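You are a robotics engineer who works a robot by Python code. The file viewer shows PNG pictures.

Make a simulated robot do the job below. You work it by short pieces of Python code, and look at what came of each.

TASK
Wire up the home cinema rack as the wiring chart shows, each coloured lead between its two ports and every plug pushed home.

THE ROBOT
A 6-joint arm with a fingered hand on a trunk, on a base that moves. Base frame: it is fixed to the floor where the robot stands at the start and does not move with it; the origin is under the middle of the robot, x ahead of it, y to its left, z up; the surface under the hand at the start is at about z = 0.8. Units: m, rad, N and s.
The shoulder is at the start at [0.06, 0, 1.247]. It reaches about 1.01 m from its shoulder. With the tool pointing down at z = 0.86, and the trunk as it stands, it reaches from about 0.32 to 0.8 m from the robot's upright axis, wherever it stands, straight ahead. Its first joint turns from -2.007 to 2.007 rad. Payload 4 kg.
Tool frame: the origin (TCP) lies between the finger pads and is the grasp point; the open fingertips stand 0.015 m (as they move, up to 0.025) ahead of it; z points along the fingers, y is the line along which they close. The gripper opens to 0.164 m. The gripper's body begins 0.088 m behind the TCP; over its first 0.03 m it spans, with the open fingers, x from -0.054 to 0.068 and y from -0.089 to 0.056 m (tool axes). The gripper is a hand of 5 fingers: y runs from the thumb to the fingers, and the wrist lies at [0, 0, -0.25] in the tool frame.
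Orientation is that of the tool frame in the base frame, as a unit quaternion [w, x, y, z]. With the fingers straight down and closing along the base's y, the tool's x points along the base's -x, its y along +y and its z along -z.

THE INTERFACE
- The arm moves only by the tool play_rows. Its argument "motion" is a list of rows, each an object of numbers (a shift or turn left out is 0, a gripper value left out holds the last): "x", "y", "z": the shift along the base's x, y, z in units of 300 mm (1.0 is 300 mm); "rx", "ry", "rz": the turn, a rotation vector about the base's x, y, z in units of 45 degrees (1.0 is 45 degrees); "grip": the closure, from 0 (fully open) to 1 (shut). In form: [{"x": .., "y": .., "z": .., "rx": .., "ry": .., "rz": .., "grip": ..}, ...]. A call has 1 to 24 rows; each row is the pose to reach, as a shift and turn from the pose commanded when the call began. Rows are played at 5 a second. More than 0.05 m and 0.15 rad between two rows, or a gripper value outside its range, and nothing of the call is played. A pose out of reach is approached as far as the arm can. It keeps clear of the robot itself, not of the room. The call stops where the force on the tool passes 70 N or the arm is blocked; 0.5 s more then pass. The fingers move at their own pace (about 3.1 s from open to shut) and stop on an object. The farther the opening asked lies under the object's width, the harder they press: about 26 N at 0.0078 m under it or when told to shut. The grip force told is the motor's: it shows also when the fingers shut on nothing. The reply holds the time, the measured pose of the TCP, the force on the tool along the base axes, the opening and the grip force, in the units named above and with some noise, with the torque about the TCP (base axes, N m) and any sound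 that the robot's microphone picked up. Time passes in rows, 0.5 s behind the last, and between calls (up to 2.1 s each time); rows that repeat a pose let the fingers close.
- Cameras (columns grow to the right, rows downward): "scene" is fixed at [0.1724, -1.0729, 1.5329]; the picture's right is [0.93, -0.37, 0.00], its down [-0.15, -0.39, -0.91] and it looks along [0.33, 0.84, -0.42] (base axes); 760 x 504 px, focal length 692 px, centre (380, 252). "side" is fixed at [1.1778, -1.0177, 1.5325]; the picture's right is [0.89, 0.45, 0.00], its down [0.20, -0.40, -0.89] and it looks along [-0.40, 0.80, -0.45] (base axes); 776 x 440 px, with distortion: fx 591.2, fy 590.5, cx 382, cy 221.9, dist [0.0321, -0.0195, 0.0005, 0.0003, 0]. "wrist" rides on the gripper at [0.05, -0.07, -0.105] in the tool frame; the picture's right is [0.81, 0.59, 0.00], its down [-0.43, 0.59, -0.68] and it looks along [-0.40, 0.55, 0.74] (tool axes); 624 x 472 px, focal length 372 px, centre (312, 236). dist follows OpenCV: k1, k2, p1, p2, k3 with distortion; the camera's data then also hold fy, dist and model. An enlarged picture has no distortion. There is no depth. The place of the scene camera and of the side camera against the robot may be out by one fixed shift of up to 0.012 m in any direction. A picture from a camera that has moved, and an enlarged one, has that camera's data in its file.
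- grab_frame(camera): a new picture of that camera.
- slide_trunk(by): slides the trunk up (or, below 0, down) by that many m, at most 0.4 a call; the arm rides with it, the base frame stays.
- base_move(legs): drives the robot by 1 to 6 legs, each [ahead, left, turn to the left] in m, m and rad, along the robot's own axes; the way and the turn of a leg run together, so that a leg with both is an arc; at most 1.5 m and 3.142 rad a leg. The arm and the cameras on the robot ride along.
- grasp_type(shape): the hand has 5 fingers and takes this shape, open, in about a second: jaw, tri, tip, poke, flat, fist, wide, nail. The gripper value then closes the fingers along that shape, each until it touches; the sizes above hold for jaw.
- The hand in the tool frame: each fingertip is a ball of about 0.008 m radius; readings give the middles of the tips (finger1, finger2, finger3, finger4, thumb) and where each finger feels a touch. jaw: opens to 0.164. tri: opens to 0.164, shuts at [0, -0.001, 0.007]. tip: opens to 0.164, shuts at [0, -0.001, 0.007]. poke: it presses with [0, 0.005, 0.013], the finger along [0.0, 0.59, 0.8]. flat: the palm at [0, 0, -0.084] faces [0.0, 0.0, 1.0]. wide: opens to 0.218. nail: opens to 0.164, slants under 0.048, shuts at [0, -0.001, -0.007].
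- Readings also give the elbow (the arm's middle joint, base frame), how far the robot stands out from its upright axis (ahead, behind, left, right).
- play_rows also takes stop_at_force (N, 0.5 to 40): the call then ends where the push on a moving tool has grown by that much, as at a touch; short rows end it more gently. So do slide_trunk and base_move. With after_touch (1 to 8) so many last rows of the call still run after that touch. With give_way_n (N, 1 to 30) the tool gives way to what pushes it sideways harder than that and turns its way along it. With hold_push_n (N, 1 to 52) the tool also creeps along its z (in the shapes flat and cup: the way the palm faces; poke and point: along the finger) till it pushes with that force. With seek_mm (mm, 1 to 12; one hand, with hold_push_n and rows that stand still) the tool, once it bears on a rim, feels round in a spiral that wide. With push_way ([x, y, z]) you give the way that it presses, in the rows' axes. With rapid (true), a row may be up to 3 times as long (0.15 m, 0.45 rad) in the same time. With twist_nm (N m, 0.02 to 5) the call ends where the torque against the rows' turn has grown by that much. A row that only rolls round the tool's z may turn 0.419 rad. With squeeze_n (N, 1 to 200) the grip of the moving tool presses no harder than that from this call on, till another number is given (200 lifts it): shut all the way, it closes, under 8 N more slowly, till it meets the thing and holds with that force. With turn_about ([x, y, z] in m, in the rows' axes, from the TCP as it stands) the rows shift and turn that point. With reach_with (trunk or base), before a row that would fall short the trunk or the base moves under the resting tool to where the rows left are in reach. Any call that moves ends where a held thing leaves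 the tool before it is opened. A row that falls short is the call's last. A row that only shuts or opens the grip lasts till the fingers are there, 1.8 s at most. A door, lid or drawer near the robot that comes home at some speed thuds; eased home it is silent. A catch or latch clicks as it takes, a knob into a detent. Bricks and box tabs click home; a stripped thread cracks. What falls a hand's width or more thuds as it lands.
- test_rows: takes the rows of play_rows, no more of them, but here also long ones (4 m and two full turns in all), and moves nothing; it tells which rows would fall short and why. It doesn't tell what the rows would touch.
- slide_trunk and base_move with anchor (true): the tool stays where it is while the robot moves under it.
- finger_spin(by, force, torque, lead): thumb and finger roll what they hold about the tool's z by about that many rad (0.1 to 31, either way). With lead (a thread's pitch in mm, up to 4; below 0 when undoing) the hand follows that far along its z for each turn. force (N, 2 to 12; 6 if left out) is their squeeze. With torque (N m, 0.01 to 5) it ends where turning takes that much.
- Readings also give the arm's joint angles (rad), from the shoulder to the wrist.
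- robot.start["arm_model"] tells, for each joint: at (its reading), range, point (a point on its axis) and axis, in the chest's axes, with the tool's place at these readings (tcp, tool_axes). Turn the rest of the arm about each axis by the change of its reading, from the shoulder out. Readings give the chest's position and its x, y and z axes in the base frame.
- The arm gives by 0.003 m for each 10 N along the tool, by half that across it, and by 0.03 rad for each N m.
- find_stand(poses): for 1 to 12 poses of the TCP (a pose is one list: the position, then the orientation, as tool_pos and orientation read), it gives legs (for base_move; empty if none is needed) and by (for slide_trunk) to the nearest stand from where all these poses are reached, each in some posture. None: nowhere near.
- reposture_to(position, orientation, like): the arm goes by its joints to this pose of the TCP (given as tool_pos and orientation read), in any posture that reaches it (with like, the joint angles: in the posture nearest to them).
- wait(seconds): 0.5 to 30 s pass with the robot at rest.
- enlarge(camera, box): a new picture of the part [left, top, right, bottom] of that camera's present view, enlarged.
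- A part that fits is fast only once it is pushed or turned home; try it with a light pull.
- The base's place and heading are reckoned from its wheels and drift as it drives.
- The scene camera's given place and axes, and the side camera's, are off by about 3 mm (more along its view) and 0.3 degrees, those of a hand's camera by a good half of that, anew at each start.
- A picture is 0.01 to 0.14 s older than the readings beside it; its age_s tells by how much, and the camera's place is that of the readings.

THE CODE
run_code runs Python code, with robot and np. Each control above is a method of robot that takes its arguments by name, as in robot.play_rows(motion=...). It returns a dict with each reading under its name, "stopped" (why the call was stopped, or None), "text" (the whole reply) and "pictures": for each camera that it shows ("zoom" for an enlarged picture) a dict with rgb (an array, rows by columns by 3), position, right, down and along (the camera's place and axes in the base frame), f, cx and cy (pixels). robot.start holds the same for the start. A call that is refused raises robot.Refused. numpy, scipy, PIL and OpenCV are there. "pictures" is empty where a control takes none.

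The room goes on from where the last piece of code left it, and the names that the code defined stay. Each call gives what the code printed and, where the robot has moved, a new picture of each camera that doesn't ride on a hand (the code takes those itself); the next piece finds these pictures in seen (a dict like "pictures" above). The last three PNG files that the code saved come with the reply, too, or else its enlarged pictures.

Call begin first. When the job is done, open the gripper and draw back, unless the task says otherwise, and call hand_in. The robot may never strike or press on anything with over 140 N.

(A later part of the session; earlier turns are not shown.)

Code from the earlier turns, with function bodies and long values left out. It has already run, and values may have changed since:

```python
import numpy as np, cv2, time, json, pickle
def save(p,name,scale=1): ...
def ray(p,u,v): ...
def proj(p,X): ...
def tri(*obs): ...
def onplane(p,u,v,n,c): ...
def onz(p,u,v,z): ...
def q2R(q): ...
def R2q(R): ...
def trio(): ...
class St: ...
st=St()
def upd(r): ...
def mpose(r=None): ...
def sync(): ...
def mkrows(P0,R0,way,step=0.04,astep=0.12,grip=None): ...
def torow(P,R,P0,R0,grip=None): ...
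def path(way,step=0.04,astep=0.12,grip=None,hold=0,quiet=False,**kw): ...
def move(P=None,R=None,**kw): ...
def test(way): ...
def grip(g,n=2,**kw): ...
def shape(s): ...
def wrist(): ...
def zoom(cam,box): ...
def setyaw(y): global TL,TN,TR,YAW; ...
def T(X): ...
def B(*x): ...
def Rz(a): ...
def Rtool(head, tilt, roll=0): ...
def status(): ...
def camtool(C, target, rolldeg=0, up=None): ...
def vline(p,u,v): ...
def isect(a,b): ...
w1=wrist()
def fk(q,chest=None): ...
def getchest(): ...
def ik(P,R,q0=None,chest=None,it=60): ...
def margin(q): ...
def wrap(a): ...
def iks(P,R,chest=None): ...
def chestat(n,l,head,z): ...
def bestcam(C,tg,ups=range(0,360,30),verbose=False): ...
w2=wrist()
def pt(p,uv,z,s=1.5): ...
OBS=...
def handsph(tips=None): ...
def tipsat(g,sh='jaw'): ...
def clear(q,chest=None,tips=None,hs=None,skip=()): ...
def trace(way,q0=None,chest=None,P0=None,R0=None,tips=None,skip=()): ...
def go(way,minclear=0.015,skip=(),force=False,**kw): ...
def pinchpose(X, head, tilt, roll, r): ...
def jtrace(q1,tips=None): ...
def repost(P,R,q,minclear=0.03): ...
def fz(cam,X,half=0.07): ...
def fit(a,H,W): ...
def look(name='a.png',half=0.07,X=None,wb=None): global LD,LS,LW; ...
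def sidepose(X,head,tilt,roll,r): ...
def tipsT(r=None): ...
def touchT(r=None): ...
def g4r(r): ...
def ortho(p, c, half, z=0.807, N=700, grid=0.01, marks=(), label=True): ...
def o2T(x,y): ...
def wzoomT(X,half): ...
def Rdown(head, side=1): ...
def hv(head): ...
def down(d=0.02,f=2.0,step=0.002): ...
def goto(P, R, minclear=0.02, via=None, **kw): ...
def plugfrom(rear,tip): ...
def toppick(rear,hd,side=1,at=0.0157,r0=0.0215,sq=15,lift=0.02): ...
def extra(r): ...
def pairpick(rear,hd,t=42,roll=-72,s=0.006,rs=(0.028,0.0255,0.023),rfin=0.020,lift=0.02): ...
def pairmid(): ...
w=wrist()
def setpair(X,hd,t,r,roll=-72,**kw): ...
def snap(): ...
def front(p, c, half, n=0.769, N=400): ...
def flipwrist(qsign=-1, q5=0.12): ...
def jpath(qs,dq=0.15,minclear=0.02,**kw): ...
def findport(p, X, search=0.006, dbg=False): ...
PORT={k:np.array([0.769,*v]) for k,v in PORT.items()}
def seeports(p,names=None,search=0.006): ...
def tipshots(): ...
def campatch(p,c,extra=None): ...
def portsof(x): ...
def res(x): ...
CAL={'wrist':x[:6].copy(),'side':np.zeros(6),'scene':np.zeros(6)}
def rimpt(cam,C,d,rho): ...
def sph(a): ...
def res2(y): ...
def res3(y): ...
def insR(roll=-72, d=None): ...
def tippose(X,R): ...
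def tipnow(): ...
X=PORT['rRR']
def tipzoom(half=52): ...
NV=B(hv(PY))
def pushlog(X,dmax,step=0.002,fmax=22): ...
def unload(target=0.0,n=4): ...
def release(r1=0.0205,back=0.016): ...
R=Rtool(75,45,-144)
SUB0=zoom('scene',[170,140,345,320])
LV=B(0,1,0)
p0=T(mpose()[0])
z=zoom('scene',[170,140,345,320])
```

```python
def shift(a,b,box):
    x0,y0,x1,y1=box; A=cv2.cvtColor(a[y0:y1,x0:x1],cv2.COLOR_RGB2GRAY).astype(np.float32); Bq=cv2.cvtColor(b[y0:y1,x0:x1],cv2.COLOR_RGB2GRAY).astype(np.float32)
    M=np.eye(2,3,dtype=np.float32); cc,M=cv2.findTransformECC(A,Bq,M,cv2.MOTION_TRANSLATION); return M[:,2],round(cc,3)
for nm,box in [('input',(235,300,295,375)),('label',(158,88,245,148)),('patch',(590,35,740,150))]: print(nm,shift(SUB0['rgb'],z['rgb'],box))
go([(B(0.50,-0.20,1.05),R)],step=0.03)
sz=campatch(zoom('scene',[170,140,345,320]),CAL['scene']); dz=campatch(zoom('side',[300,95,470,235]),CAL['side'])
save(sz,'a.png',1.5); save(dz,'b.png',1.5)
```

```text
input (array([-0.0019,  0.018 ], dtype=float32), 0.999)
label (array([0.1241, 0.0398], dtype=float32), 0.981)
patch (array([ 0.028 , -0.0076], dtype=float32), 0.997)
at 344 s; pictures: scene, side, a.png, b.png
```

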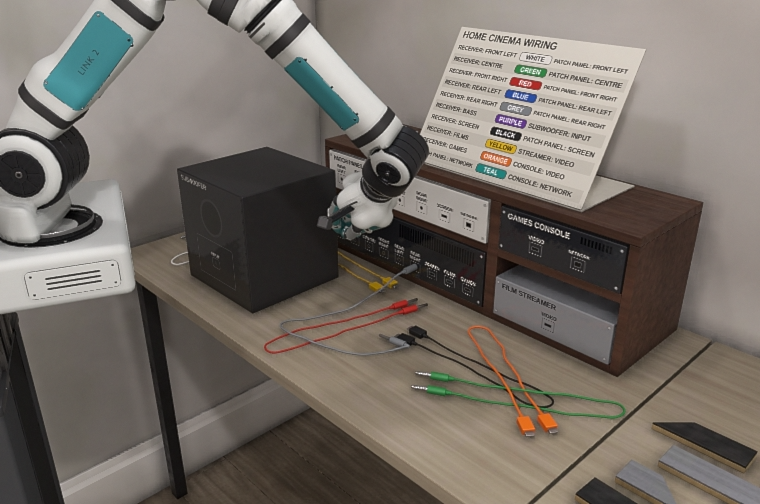

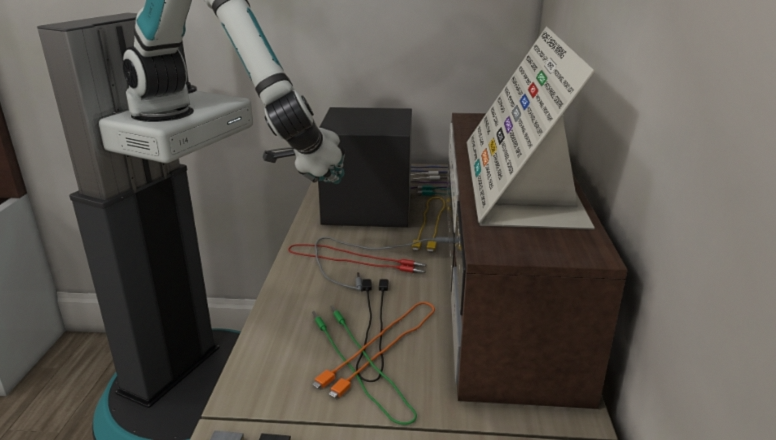

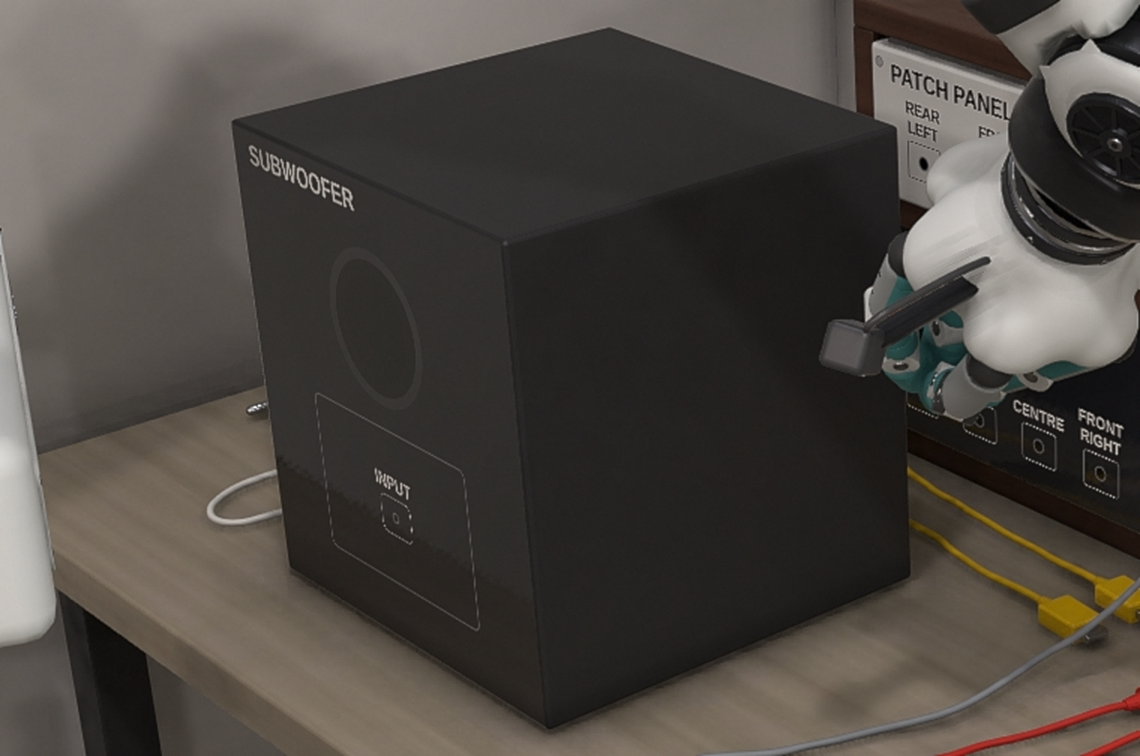

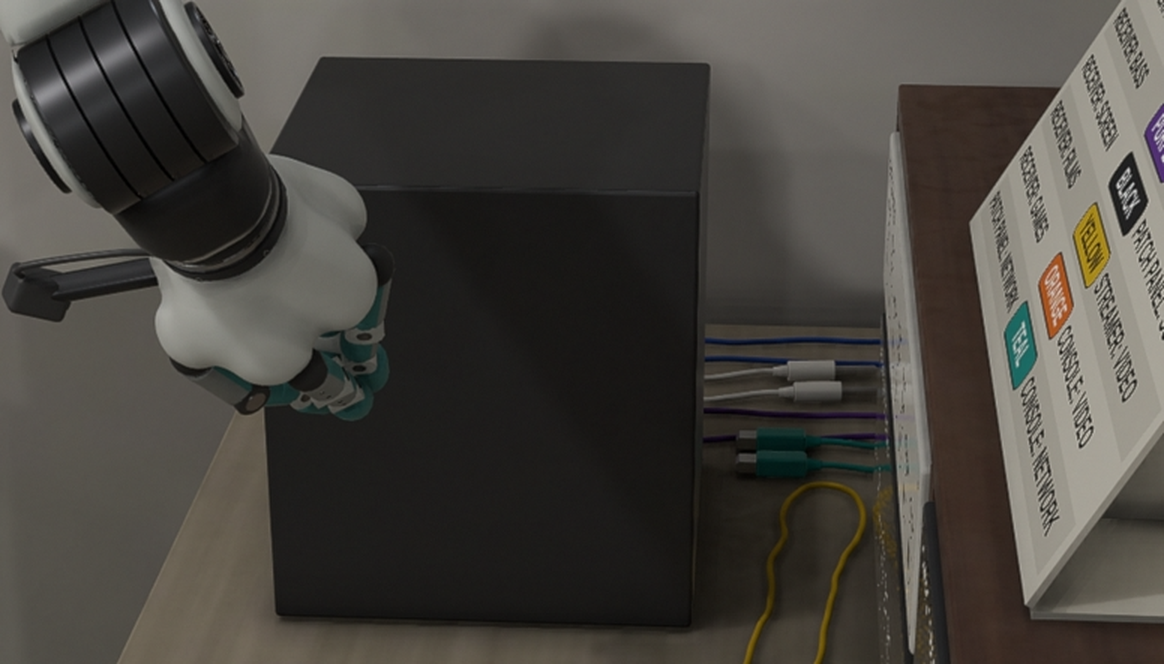

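```python
for nm,a,b in [('tbr',(897,127),(698,195)),('tbl',(610,27),(710,65)),('tfl',(232,121),(321,57)),('bbr',(911,577),(691,627)),('bfr',(549,729),(277,615))]:
    X_,e=tri((sz,a[0]/1.5,a[1]/1.5),(dz,b[0]/1.5,b[1]/1.5)); print(nm,T(X_),e)
w1c=campatch(w1,CAL['wrist']); w2c=campatch(w2,CAL['wrist'])
print('bbl',pt(w1c,(516,411),0.80),'tbl',pt(w1c,(554,429),1.05),'rack bfl',pt(w1c,(590,305),0.80),'rack tfl',pt(w1c,(690,241),1.07))
print('bbr',pt(w2c,(403,490),0.80),'bfr',pt(w2c,(659,491),0.80))
print('input',T(onplane(sz,396/1.5,518/1.5,TN,0.421)))
print('rack top', T(onplane(dz,899/1.5,85/1.5,TN,0.772)))
print(PORT)
```

```text
tbr [0.661  0.0282 1.062 ] [0.0005, 0.0005]
tbl [0.6592 0.2763 1.0618] [0.0008, 0.0008]
tfl [0.4206 0.2709 1.0623] [0.0004, 0.0004]
bbr [0.6628 0.0295 0.8031] [0.0006, 0.0006]
bfr [0.4239 0.0258 0.8038] [0.0014, 0.0014]
bbl [0.657  0.2784 0.8   ] tbl [0.6563 0.2763 1.05  ] rack bfl [0.7711 0.198  0.8   ] rack tfl [0.7693 0.1972 1.07  ]
bbr [0.6606 0.0299 0.8   ] bfr [0.4202 0.0269 0.8   ]
input [0.421  0.1492 0.8792]
rack top [0.772  0.2222 1.0671]
{'rGAMES': array([ 0.7684, -0.2635,  0.8448]), 'rFILMS': array([ 0.7681, -0.2128,  0.8448]), 'rSCR': array([ 0.7679, -0.162 ,  0.8448]), 'rRR': array([ 0.7677, -0.1113,  0.8448]), 'rRL': array([ 0.7674, -0.0606,  0.8448]), 'rFR': array([ 0.7672, -0.0098,  0.8448]), 'rC': array([0.7669, 0.0409, 0.8448]), 'rFL': array([0.7667, 0.0916, 0.8448]), 'rBASS': array([0.7665, 0.1423, 0.8448]), 'pNET': array([ 0.7683, -0.2563,  0.9905]), 'pSCR': array([ 0.768 , -0.1911,  0.9905]), 'pRR': array([ 0.7677, -0.1259,  0.9905]), 'pFR': array([ 0.7674, -0.0608,  0.9905]), 'pC': array([0.7671, 0.0044, 0.9905]), 'pFL': array([0.7668, 0.0696, 0.9905]), 'pRL': array([0.7665, 0.1347, 0.9905]), 'sVID': array([ 0.7693, -0.4618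,  0.8448]), 'cVID': array([ 0.7691, -0.4167,  0.9905]), 'cNET': array([ 0.7695, -0.5067,  0.9905])}
at 344 s; pictures: none, as the robot has not moved
```

```python
OBS['sub']=([0.420,0.026,0.8],[0.662,0.277,1.062]); OBS['rack']=([0.766,-0.61,0.8],[1.03,0.198,1.072])
R=Rtool(75,50,-144)
go([(B(0.53,-0.08,1.05),R),(B(0.53,-0.005,1.04),R)],minclear=0.005,hold=1)
r=move(st.P+LV*0.03,step=0.003,stop_at_force=3,quiet=True); print(T(mpose()[0]))
bx=[170,160,280,233]
def avg(n=4): return np.mean([zoom('scene',bx)['rgb'] for i in range(n)],0).astype(np.float32)
A0=avg(); A1=avg()
for i in range(8):
    r=move(st.P+LV*0.003,hold=2,quiet=True); F=T(r['mean force'])
    if -F[1]>33: break
print(F,T(mpose()[0])); A2=avg()
r=move(st.P-LV*0.06,step=0.01); sync()
box=(40,50,200,170)
print(shift(A0,A1,box),shift(A0,A2,box))
save(np.hstack([A0,np.clip(128+8*(A2-A0),0,255)]),'a.png')
```

```text
[0.5324 0.0056 1.0391]
  OFF [ 0.004  -0.0135  0.0018] 0.0107722499070804
[ -0.5142 -33.1729   1.67  ] [0.5311 0.0096 1.0409]
  OFF [-0.0057  0.014  -0.0022] 0.00937978038505668
(array([ 0.    , -0.0013], dtype=float32), 1.0) (array([-0.0124, -0.0249], dtype=float32), 1.0)
at 356 s; pictures: scene, side, a.png
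```

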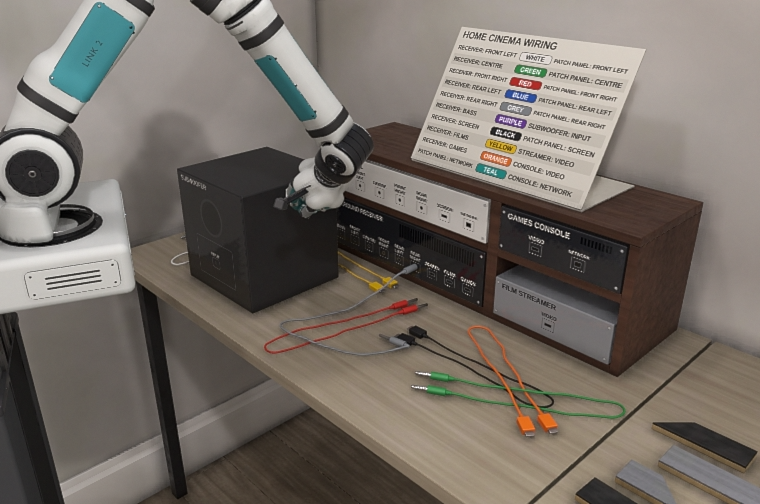

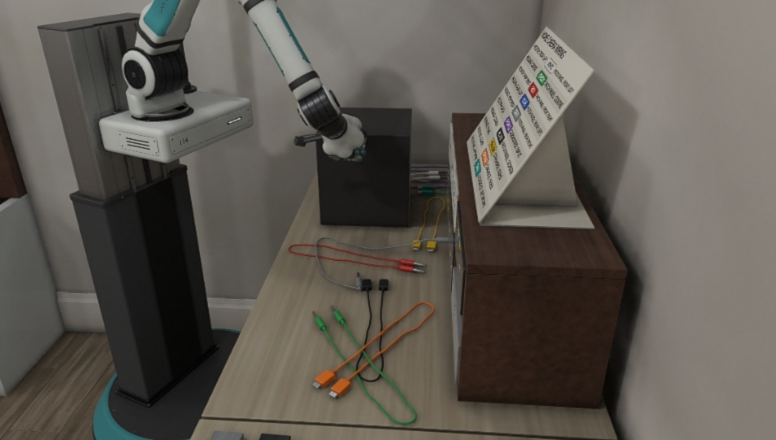

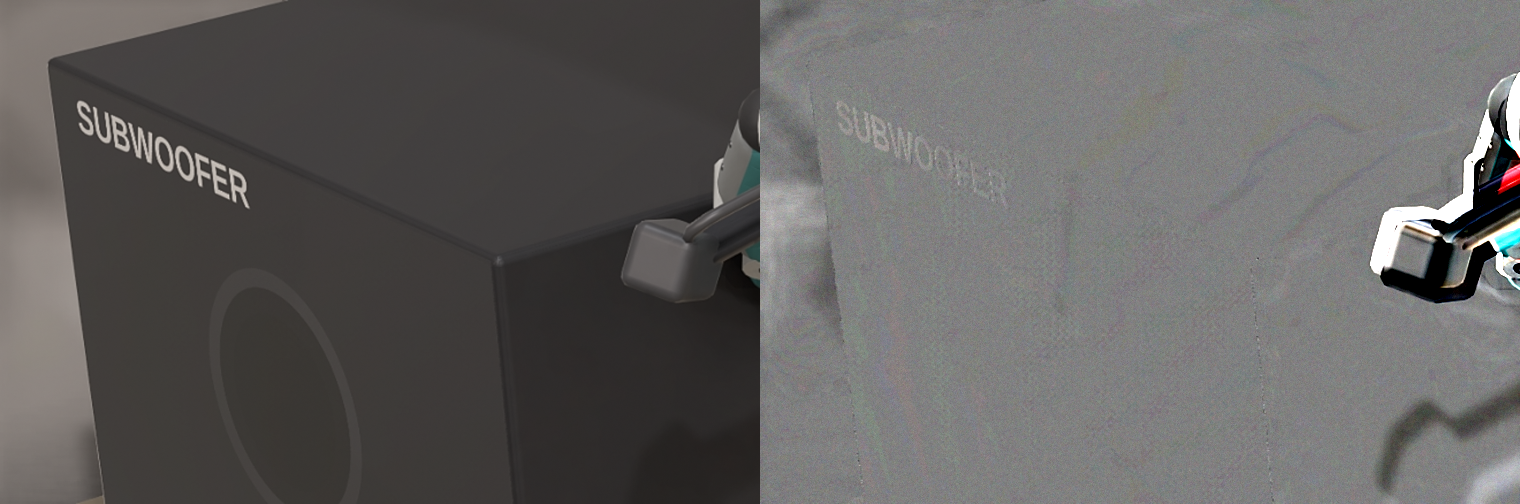

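```python
A3=avg()
def dv(a,b): 
    d=(a-b).mean(2); d=d-cv2.GaussianBlur(d,(0,0),6); return np.clip(128+25*d,0,255)
rows=[np.hstack([cv2.resize(dv(x_,A0)[40:230,30:280],None,fx=2,fy=2,interpolation=cv2.INTER_NEAREST) for x_ in (A1,A2,A3)]),
      np.hstack([cv2.resize(dv(x_,A0)[230:420,380:630],None,fx=2,fy=2,interpolation=cv2.INTER_NEAREST) for x_ in (A1,A2,A3)])]
save(np.vstack(rows),'a.png')
print(shift(A0,A3,box))
def regress(a,b,box):
    x0,y0,x1,y1=box; g=a.mean(2); d=(b-a).mean(2); gy,gx=np.gradient(g); yy,xx=np.mgrid[:g.shape[0],:g.shape[1]]; xx=(xx-(x0+x1)/2)/100; yy=(yy-(y0+y1)/2)/100
    cols=[gx,gy]+[g*m for m in (1,xx,yy,xx*xx,xx*yy,yy*yy)]+[np.ones_like(g)*m for m in (1,xx,yy,xx*xx,xx*yy,yy*yy)]
    M=np.stack([c[y0:y1,x0:x1].ravel() for c in cols],1); return -np.linalg.lstsq(M,d[y0:y1,x0:x1].ravel(),rcond=None)[0][:2]
for x_ in (A1,A2,A3): print(regress(A0,x_,(70,90,160,180)),regress(A0,x_,(160,130,255,215)))
```

```text
(array([-0.0147, -0.0241], dtype=float32), 1.0)
[ 0.0001 -0.0002] [0.0004 0.0005]
[-0.018  -0.0029] [-0.02   -0.0066]
[-0.0201 -0.0049] [-0.0232 -0.0079]
at 358 s; pictures: a.png
```

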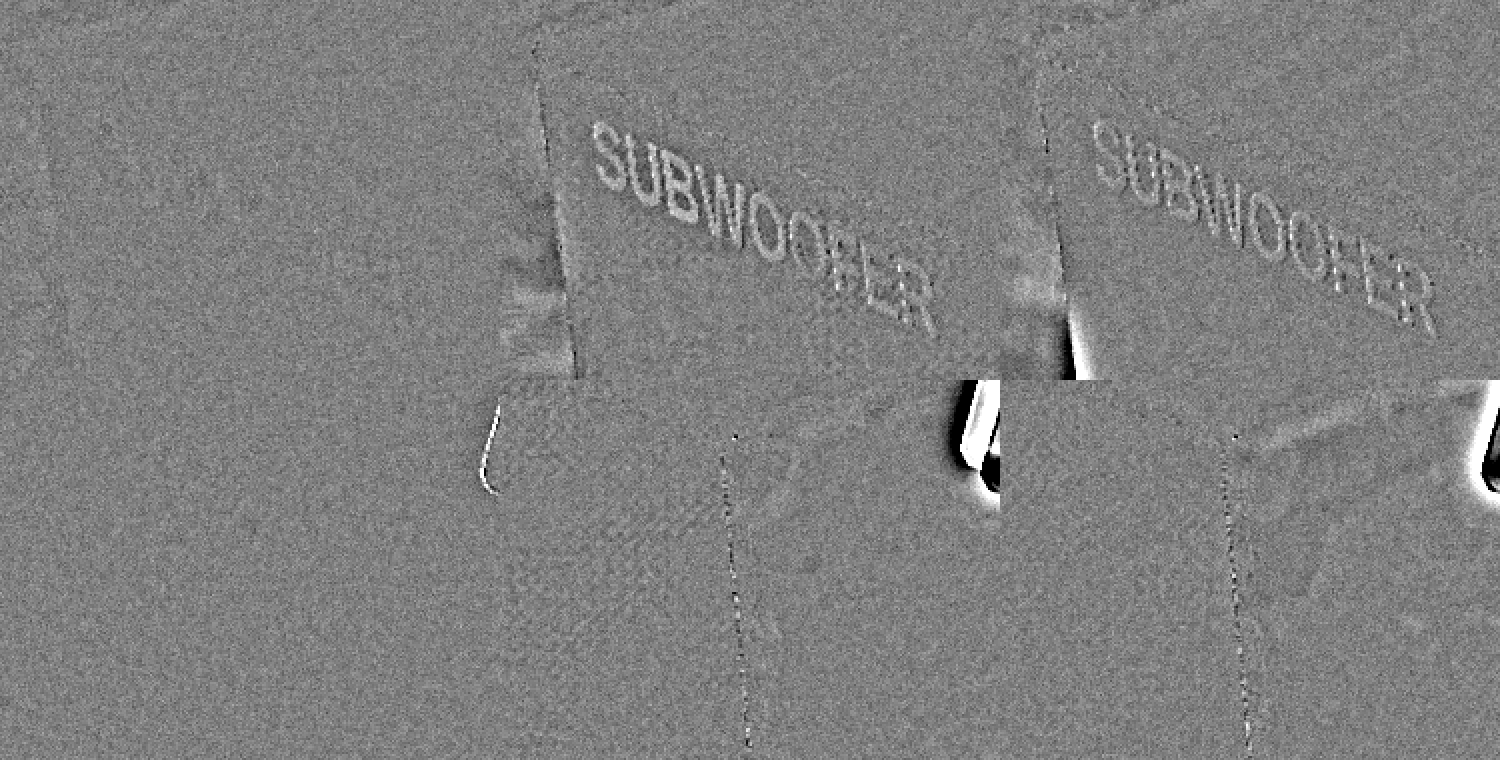

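```python
def avgb(b,n=4): return np.mean([zoom('scene',b)['rgb'] for i in range(n)],0).astype(np.float32)
bx2=[500,200,610,273]; C3=avgb(bx2)
for dlt in [(0,-0.02,0),(0,0.02,0.01)]:
    move(st.P+B(dlt),hold=5); A4=avg(); C4=avgb(bx2)
    print('no touch',regress(A3,A4,(70,90,160,180)),regress(A3,A4,(160,130,255,215)),regress(C3,C4,(30,50,480,250)))
```

```text
no touch [0.001  0.0011] [-0.0001  0.0008] [-0.0001  0.0003]
no touch [0.0009 0.0016] [0.0006 0.0011] [-0.0002 -0.    ]
at 364 s; pictures: scene, side, 488_zoom.png, 489_zoom.png, 490_zoom.png
```

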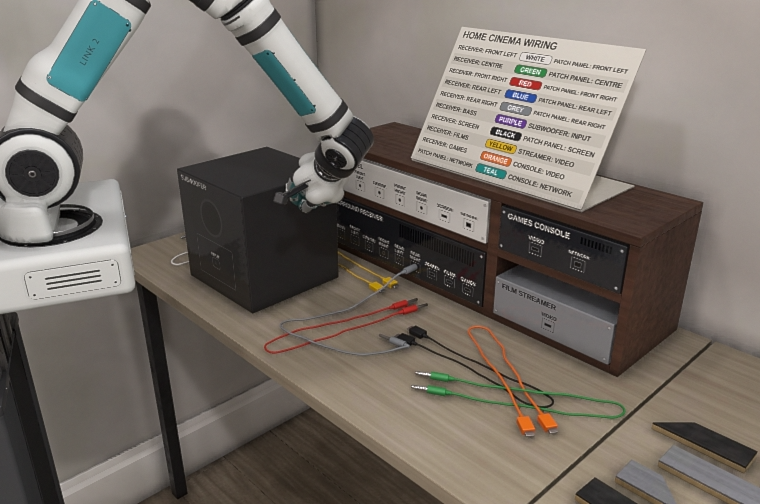

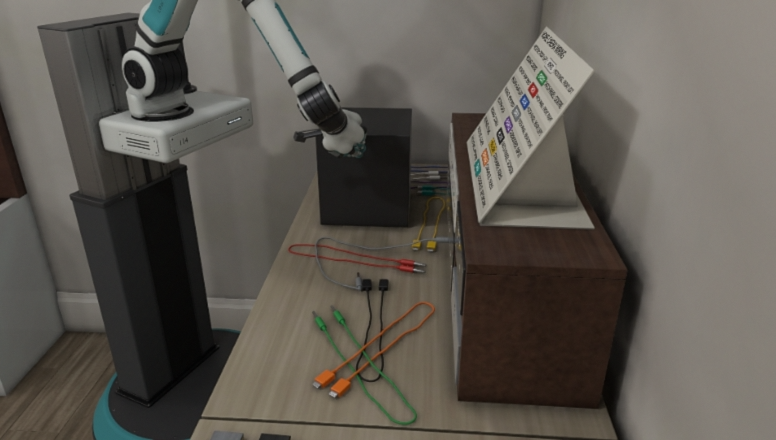

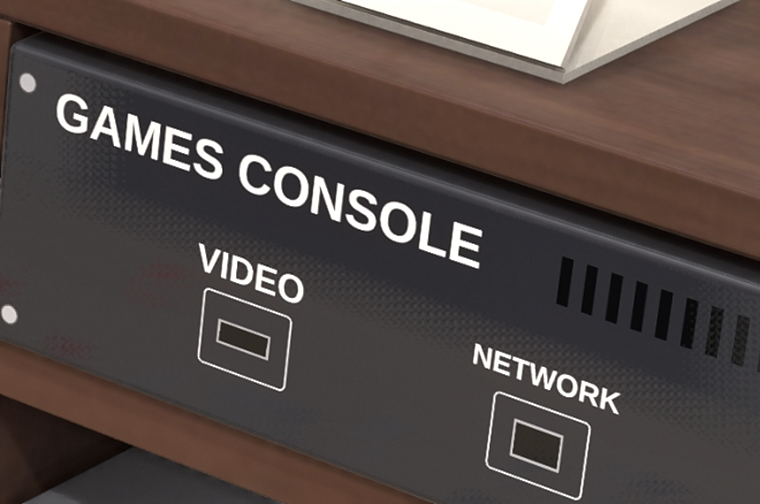

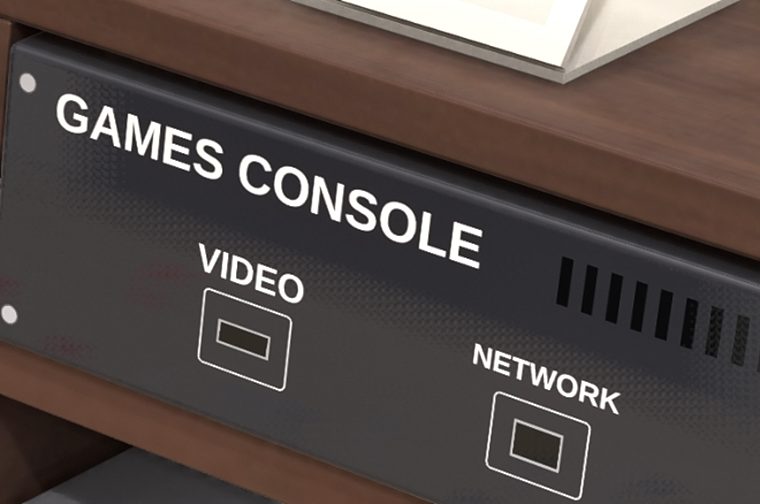

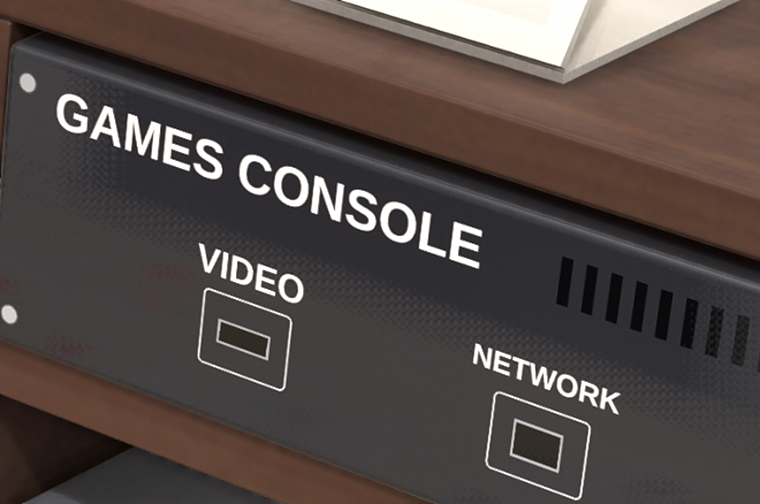

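```python
go([(B(0.53,-0.12,0.98),st.R)]); shape('fist')
R=Rtool(85,62,-144)
way=[(B(0.54,-0.07,0.90),R),(B(0.54,0.0,0.875),R)]; print(trace(way))
go(way,minclear=0.005,hold=1)
r=move(st.P+LV*0.03,step=0.003,stop_at_force=3,quiet=True); p0=T(mpose()[0]); print(p0)
def rel(d,hold=2,**kw):
    d=np.array(d); r=upd(robot.play_rows(motion=[dict(x=d[0]/.3,y=d[1]/.3,z=d[2]/.3)]*(1+hold),**kw)); st.P=st.P+d; return r
A0=avg(1)
for i in range(16):
    r=rel(LV*0.003); F=T(r.get('mean force',r['force'])); s=shift(A0,avg(1),box)[0]
    print(((T(mpose()[0])-p0)*1000).round(1),F.round(1),s,extra(r))
    if -F[1]>57 or abs(s[0])>5 or r['stopped']: break
r=rel(-LV*0.03); r=rel(-LV*0.04); sync(); save(avg(1),'a.png')
```

```text
{'q': array([ 0.02,  1.08,  0.  ,  1.71, -2.03, -1.21,  0.98]), 'margin': 0.11, 'maxstep': 0.07, 'err': 0.0, 'clear': {'table': (0.045, 'knuckle'), 'sub': (0.026, 'tip')}}
[0.5395 0.0222 0.8751]
[ 0.  -0.8  0. ] [-1.  -5.7 -0.9] [-0.005  -0.0028] []
[ 0.1 -0.8  0. ] [ -1.3 -11.5  -2.7] [0.0006 0.0019] []
[-0.1  1.3  0.5] [ -2.5 -16.7  -3.2] [-0.0253 -0.0155] []
[-0.2  1.5  0.5] [ -2.7 -22.2  -5.3] [-0.0256 -0.0196] []
[0.5 2.3 1.3] [ -2.8 -28.8  -6.3] [-0.0102 -0.029 ] []
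[0.5 2.5 1.4] [ -3.7 -34.6  -7.8] [-0.0222 -0.0055] []
[-0.6  2.7  1.3] [ -3.2 -39.6  -6.1] [-0.0402 -0.0147] []
[-0.5  3.2  1.5] [ -3.6 -46.2  -7. ] [-0.0334 -0.034 ] []
[-0.2  6.7  3.3] [ -2.3 -47.1  -6.8] [-5.261  -2.7845] []
at 385 s; pictures: scene, side, a.png
```

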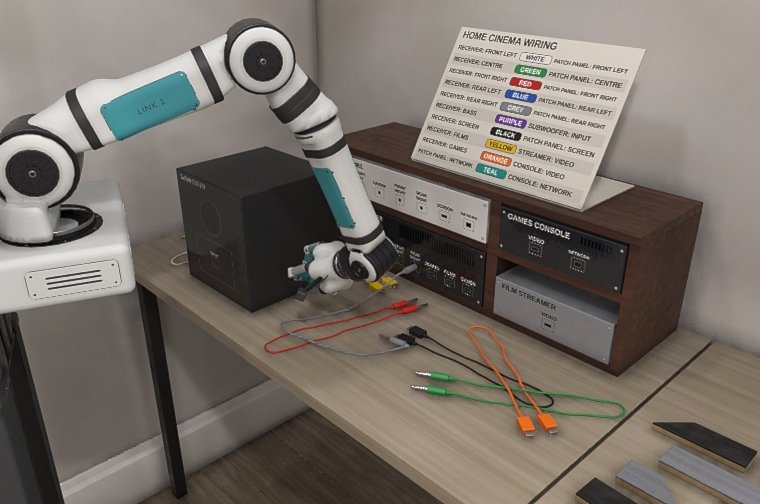

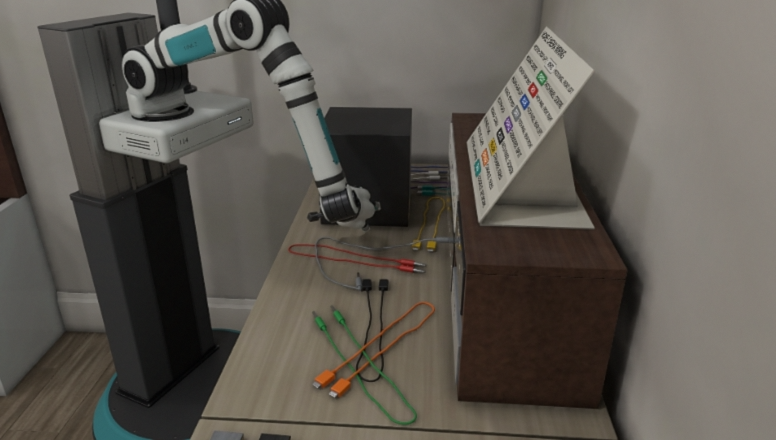

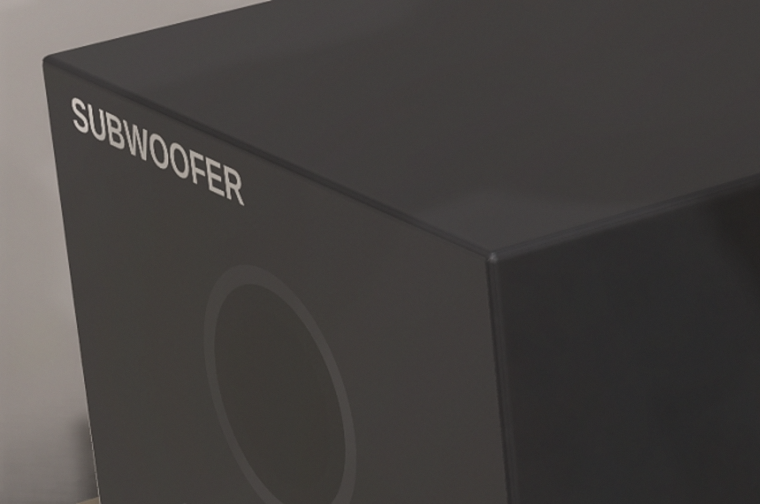

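```python
OBS['sub']=([0.420,0.029,0.8],[0.662,0.280,1.062])
_wrist=lambda: robot.grab_frame(camera='wrist')['pictures']['wrist']
def wrist(): return campatch(_wrist(),CAL['wrist'])
def zoom(cam,box): return campatch(robot.enlarge(camera=cam,box=[int(round(b)) for b in box])['pictures']['zoom'],CAL[cam])
def tipzoom(half=52):
    w=wrist(); u,v=proj(w,w['position']+np.stack([w['right'],w['down'],w['along']],1)@st.tipc)
    v=max(v-10,half); return zoom('wrist',[u-half*1.322,v-half,u+half*1.322,v+half])
go([(B(0.53,-0.17,1.0),st.R)]); shape('tri'); grip(g4r(0.026),3,squeeze_n=200)
for xh in [90,80,70,60]:
    R=Rdown(xh,1); P=B(0.693,-0.058,0.815); s=iks(P,R); print(xh,s[0],{k:v for k,v in clear(s[0][1]).items() if v[0]<0.05})
```

```text
Traceback (most recent call last):
  File "code65", line 9, in <module>
    go([(B(0.53,-0.17,1.0),st.R)]); shape('tri'); grip(g4r(0.026),3,squeeze_n=200)
    ~~^^^^^^^^^^^^^^^^^^^^^^^^^^^^
Exception: bad path {'q': array([ 0.3 ,  0.91,  0.  ,  1.57, -2.32, -1.5 ,  1.17]), 'margin': -0.09, 'maxstep': 0.03, 'err': 0.0, 'clear': {}}
at 385 s; pictures: none, as the robot has not moved
```

```python
go([(B(0.53,-0.15,1.0),Rtool(70,30,-144))]); shape('tri'); grip(g4r(0.026),3,squeeze_n=200); status()
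for xh in [90,80,70,60]:
    R=Rdown(xh,1); P=B(0.693,-0.058,0.815); s=iks(P,R); print(xh,s[0],{k:v for k,v in clear(s[0][1]).items() if v[0]<0.05})
print(trace([(B(0.66,-0.09,0.93),Rdown(70,1))]))
```

```text
T [ 0.5318 -0.1506  0.9982] q [-0.084, 0.281, 0.924, 0.246] F [-0.8, -0.3, 0.3] open 0.0379 gf 0.0 J [0.134, 0.538, 0.0, 1.936, -2.452, -0.894, 1.524] base [0.0003, -0.0001, 0.005] trunk [-0.755, 0.235]
90 (0.68, array([-0.33,  1.14,  0.  ,  1.26, -0.  ,  0.74, -0.05])) {'table': (0.003, 'tip'), 'sub': (-0.012, 'tip'), 'rack': (0.01, 'wrist'), 'chart': (0.027, 'wrist')}
80 (0.68, array([-0.33,  1.14,  0.  ,  1.26, -0.  ,  0.74,  0.12])) {'table': (0.003, 'tip'), 'sub': (-0.005, 'cam'), 'rack': (0.01, 'wrist'), 'chart': (0.027, 'wrist')}
70 (0.68, array([-0.33,  1.14,  0.  ,  1.26, -0.  ,  0.74,  0.3 ])) {'table': (0.003, 'tip'), 'sub': (-0.016, 'cam'), 'rack': (0.007, 'knuckle'), 'chart': (0.027, 'wrist')}
60 (0.68, array([-0.33,  1.14,  0.  ,  1.26, -0.  ,  0.74,  0.47])) {'table': (0.003, 'tip'), 'sub': (-0.024, 'cam'), 'rack': (0.005, 'knuckle'), 'chart': (0.027, 'wrist')}
{'q': array([-0.28,  0.84,  0.  ,  1.5 , -3.14, -0.8 ,  3.38]), 'margin': -0.38, 'maxstep': 0.12, 'err': 0.0, 'clear': {'sub': (-0.006, 'tip'), 'rack': (0.041, 'knuckle'), 'chart': (0.058, 'wrist')}}
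at 391 s; pictures: scene, side
```

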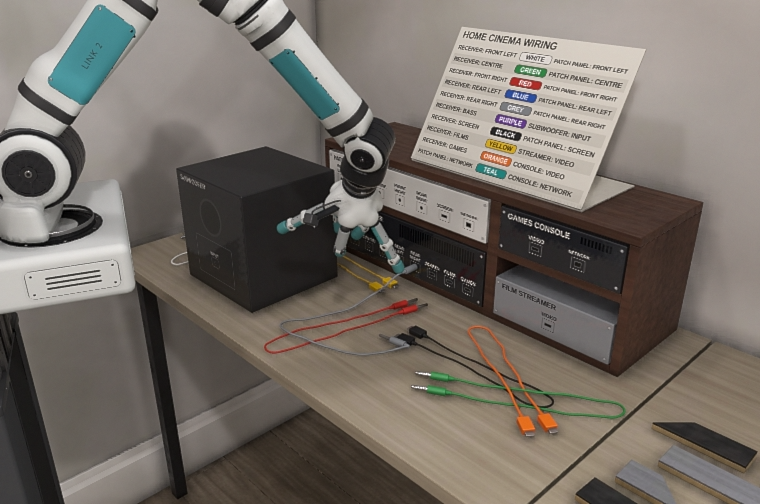

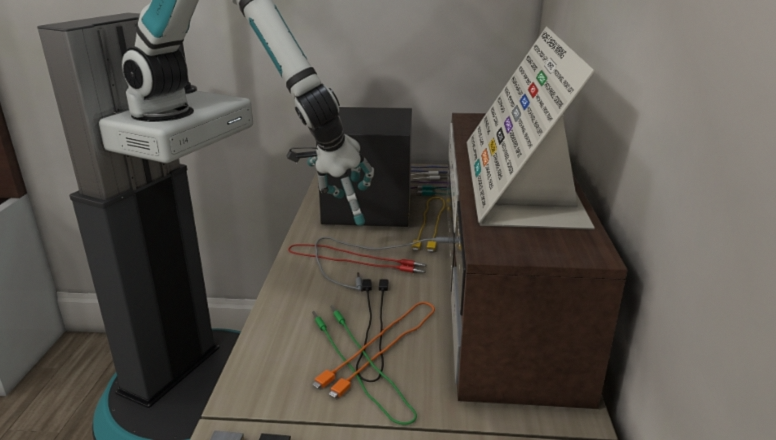

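```python
lib8 = r'''
def jway(q0,q1,dq=0.10):
    q0=np.array(q0,float);q1=np.array(q1,float)
    n=max(2,int(np.ceil(np.abs(q1-q0).max()/0.02))); s=np.linspace(0,1,n+1); Q=q0+(q1-q0)*s[:,None]
    if q0[5]*q1[5]<0:
        w=(np.abs(Q[:,5])>0.18).astype(float); w[0]=0
        if w.sum()<2: return None
        c=np.cumsum(w)/w.sum(); q4=q0[4]+(q1[4]-q0[4])*c; Q[:,6]+=Q[:,4]-q4; Q[:,4]=q4
    out=[];last=Q[0]
    for q in Q[1:]:
        if np.abs(q-last).max()>=dq:
            m=int(np.ceil(np.abs(q-last).max()/dq/1.3))
            out+=[last+(q-last)*(i+1)/m for i in range(m)]; last=q
    out.append(Q[-1]); return out
def plan(P,R,minclear=0.02,qsign=None,zmin=0.87,hs=None,cart=True):
    t=trace([(P,R)])
    if cart and t['margin']>0.05 and t['err']<1e-3 and t['maxstep']<0.2 and all(v[0]>=minclear for v in t['clear'].values()) and (qsign is None or np.sign(t['q'][5])==qsign): return [(P,R)],t['q']
    q0=np.array(st.r['joint angles']); hs=hs or handsph(); cands=[]
    p0,r0,_,_=fk(q0); dP=st.P-p0; dR=st.R@r0.T
    for m,q1 in iks(P,R):
        if m<0.05 or (qsign is not None and np.sign(q1[5])!=qsign): continue
        q1=ik(P,R,q1)[0]
        vias=[None]+[np.array([0,a,0,b,0,c,0]) for a,b,c in [(-.2,0,0),(-.3,.2,0),(0,0,-.5),(-.45,.1,0),(-.45,.4,0)]]
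        for vi,v in enumerate(vias):
            Q=jway(q0,q1)
            if Q is None: continue
            Q=np.array(Q); s=np.linspace(0,1,len(Q)+1)[1:]
            if v is not None:
                if v[5]: Q[:,5]*=(1-0.6*np.sin(np.pi*s))
                else: Q=Q+np.sin(np.pi*s)[:,None]**0.7*v
            if min(margin(q) for q in Q)<0.03: continue
            ok=True; way=[]; L=0; pp=p0
            for q in Q:
                p,r,_,_=fk(q); L+=np.linalg.norm(p-pp); pp=p
                if p[2]<min(zmin,p0[2]-0.005,P[2]-0.005) or any(x[0]<minclear for x in clear(q,hs=hs).values()): ok=False;break
                way.append((p+dP,dR@r))
            if ok: cands.append((L+0.05*np.abs(q1-q0).sum(),way[:-1]+[(P,R)],q1))
    if not cands: raise Exception('no way %s %s'%(t,iks(P,R)))
    cands.sort(key=lambda c:c[0]); return cands[0][1],cands[0][2]
def goto(P,R,minclear=0.02,qsign=None,zmin=0.87,cart=True,**kw):
    way,q=plan(P,R,minclear,qsign,zmin,cart=cart); r=path(way,**kw)
    if r['stopped']: raise Exception('stopped '+str(r['stopped']))
    if np.abs(np.array(r['joint angles'])-q).max()>0.5: print('  other posture',r['joint angles'],q)
    return r
PAIR={-72:(2,3),0:(1,2),72:(0,1),-144:(3,4),144:(4,0)}
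'''
open('lib8.py','w').write(lib8); exec(lib8)
shape('jaw'); grip(g4r(0.0335),3)
P,R=pinchpose(B(0.693,-0.05,0.808),90,22,-144,0.0335); s=iks(P,R); print(s,{k:v for k,v in clear(s[0][1]).items() if v[0]<0.05})
goto(P+B(-0.01,0,0.07),R,hold=2); status()
w=wrist(); save(w,'b.png'); save(ortho(w,(0.705,-0.06),0.06,z=0.811),'a.png')
```

```text
[(0.54, array([-0.23,  1.18,  0.  ,  1.22,  0.5 ,  0.87, -1.45])), (0.22, array([-0.23,  1.18,  0.  ,  1.22, -2.64, -0.87,  1.7 ]))] {'table': (-0.004, 'tip'), 'sub': (0.024, 'knuckle'), 'rack': (0.007, 'knuckle'), 'chart': (0.03, 'wrist')}
Traceback (most recent call last):
  File "code67", line 51, in <module>
    goto(P+B(-0.01,0,0.07),R,hold=2); status()
    ~~~~^^^^^^^^^^^^^^^^^^^^^^^^^^^^
Exception: no way {'q': array([-0.23,  1.01,  0.  ,  1.35, -2.66, -0.91,  1.72]), 'margin': 0.21, 'maxstep': 0.07, 'err': 0.0, 'clear': {'sub': (0.015, 'knuckle'), 'rack': (0.015, 'knuckle'), 'chart': (0.035, 'wrist')}} [(0.5, array([-0.23,  1.01,  0.  ,  1.35,  0.49,  0.91, -1.42])), (0.21, array([-0.23,  1.01,  0.  ,  1.35, -2.66, -0.91,  1.72]))]
at 395 s; pictures: scene, side
```

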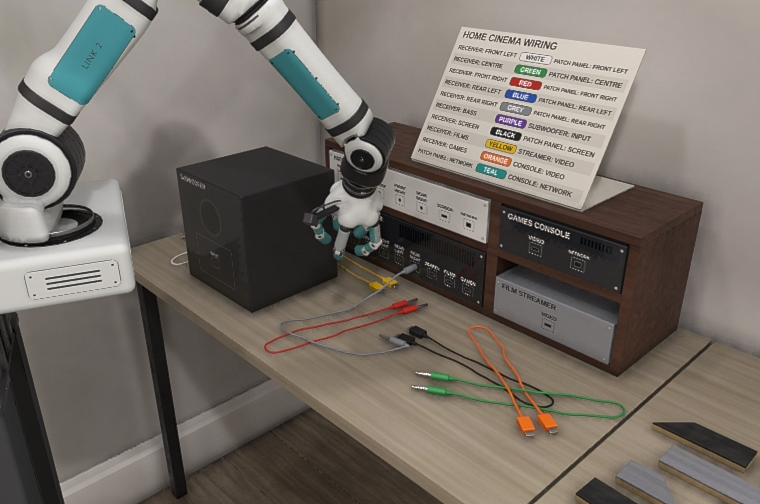

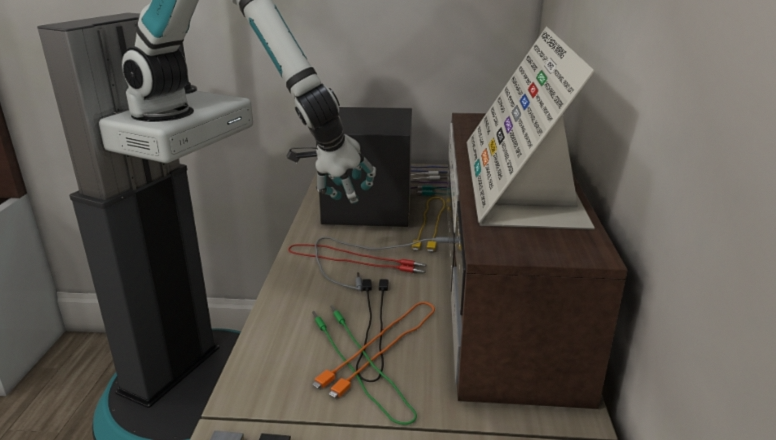

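```python
goto(P+B(-0.01,-0.005,0.07),R,minclear=0.01,step=0.02,hold=2); status()
w=wrist(); save(w,'b.png'); save(ortho(w,(0.705,-0.06),0.06,z=0.811),'a.png')
```

```text
T [ 0.6832 -0.0336  0.8918] q [-0.095, 0.119, 0.974, 0.17] F [-0.3, -1.0, 0.2] open 0.0514 gf 0.1 J [-0.216, 1.007, 0.0, 1.344, -2.649, -0.918, 1.702] base [0.0003, -0.0001, 0.005] trunk [-0.755, 0.235]
at 399 s; pictures: scene, side, b.png, a.png
```

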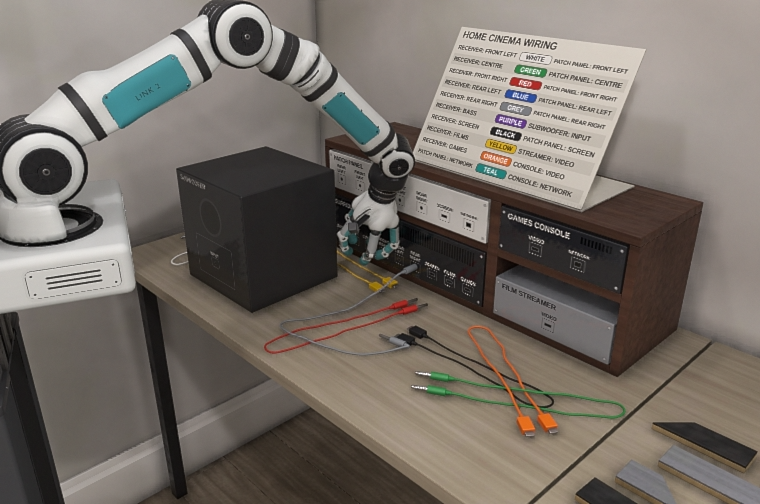

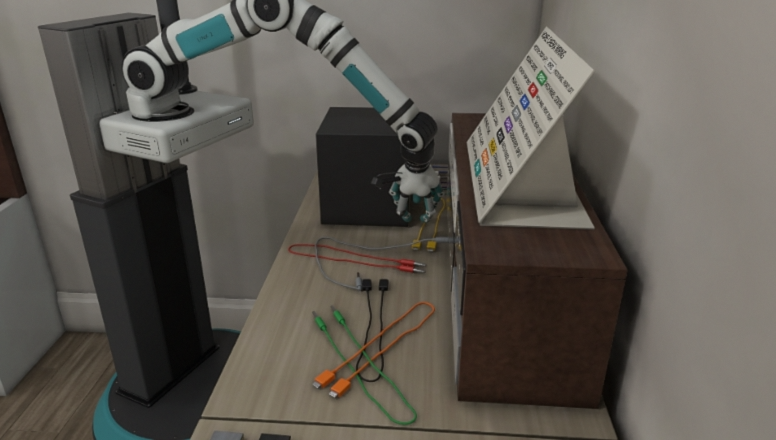

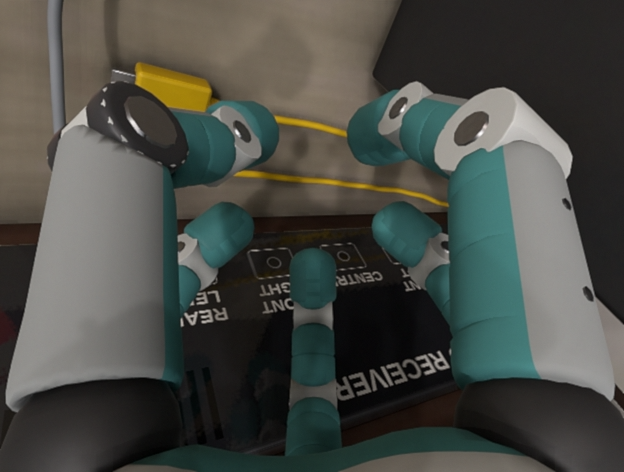

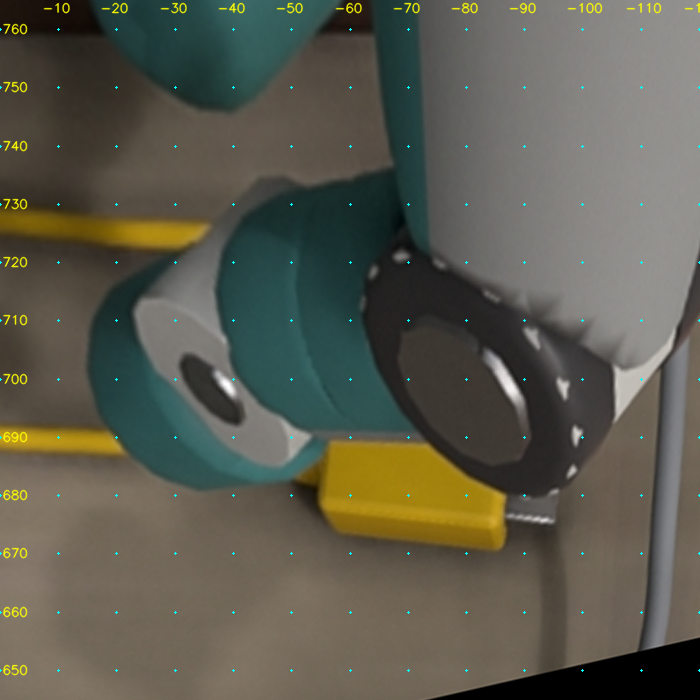

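```python
def pairpick(X,hd,t=42,roll=-72,rs=(0.028,0.0255,0.023),rfin=0.020,lift=0.02,minclear=0.003):
    st.pair=PAIR[roll]; st.roll=roll; st.t=t; st.hd=hd
    P,R=pinchpose(B(X[0],X[1],0.808),hd,t,roll,rs[0])
    if abs(st.r['opening']-(2*rs[0]-0.016))>0.002: grip(g4r(rs[0]),3,squeeze_n=200)
    go([(P+[0,0,0.03],R),(P+[0,0,0.009],R)],step=0.02,hold=1,skip=('table',),minclear=minclear)
    e=P-mpose()[0]; e[2]=0
    r=move(P+e*0.5+[0,0,-0.006],step=0.002,stop_at_force=2.0,quiet=True); z=tipsT()[list(st.pair),2]; print('down',z,touchT())
    if z.max()>0.8125: move(st.P+[0,0,0.02]); raise Exception('tips high')
    for rr in rs[1:]:
        r=grip(g4r(rr),2); r=down(0.003,2.0,0.001)
    r=grip(g4r(rfin),3); print(rfin,r['opening'],r['grip_force'],tipsT()[list(st.pair),2],touchT())
    if lift:
        r=move(st.P+[0,0,lift],step=0.004,hold=2); tt=touchT(); print('lift',tt)
        if not all(i+1 in tt for i in st.pair): raise Exception('not held')
pairpick((0.6884,-0.065),85.4,t=22,roll=-144,rs=(0.0335,0.0312),rfin=0.027)
look(half=0.07)
```

```text
down [0.8184 0.8167] {4: [0.7249, -0.1108, 0.8484]}
Traceback (most recent call last):
  File "code69", line 16, in <module>
    pairpick((0.6884,-0.065),85.4,t=22,roll=-144,rs=(0.0335,0.0312),rfin=0.027)
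    ~~~~~~~~^^^^^^^^^^^^^^^^^^^^^^^^^^^^^^^^^^^^^^^^^^^^^^^^^^^^^^^^^^^^^^^^^^^
  File "code69", line 9, in pairpick
    if z.max()>0.8125: move(st.P+[0,0,0.02]); raise Exception('tips high')
                                              ^^^^^^^^^^^^^^^^^^^^^^^^^^^^
Exception: tips high
at 401 s; pictures: scene, side
```

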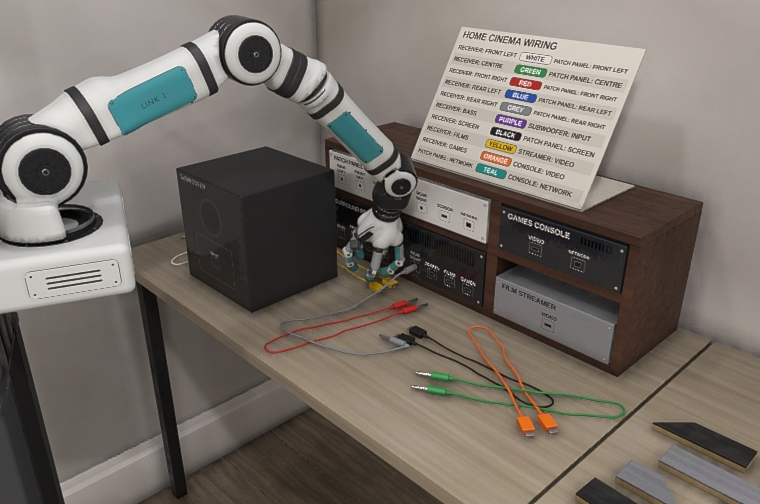

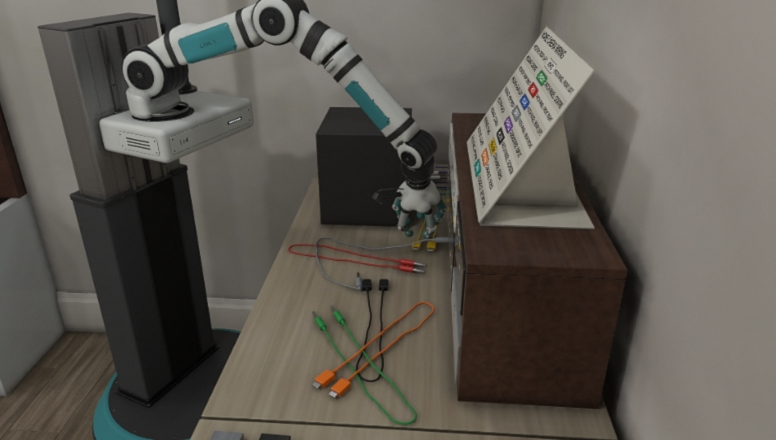

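```python
pairpick((0.6875,-0.0615),76,t=12,roll=-144,rs=(0.0335,0.0312),rfin=0.027)
look(half=0.07)
```

```text
down [0.8101 0.8105] {4: [0.7016, -0.0647, 0.8004], 5: [0.6698, -0.0609, 0.7998]}
0.027 0.0379 2.9 [0.8115 0.8105] {4: [0.6994, -0.0556, 0.8117], 5: [0.6794, -0.0514, 0.8096]}
lift {4: [0.7, -0.0573, 0.8292], 5: [0.6794, -0.0526, 0.8284]}
at 410 s; pictures: scene, side, a.png
```

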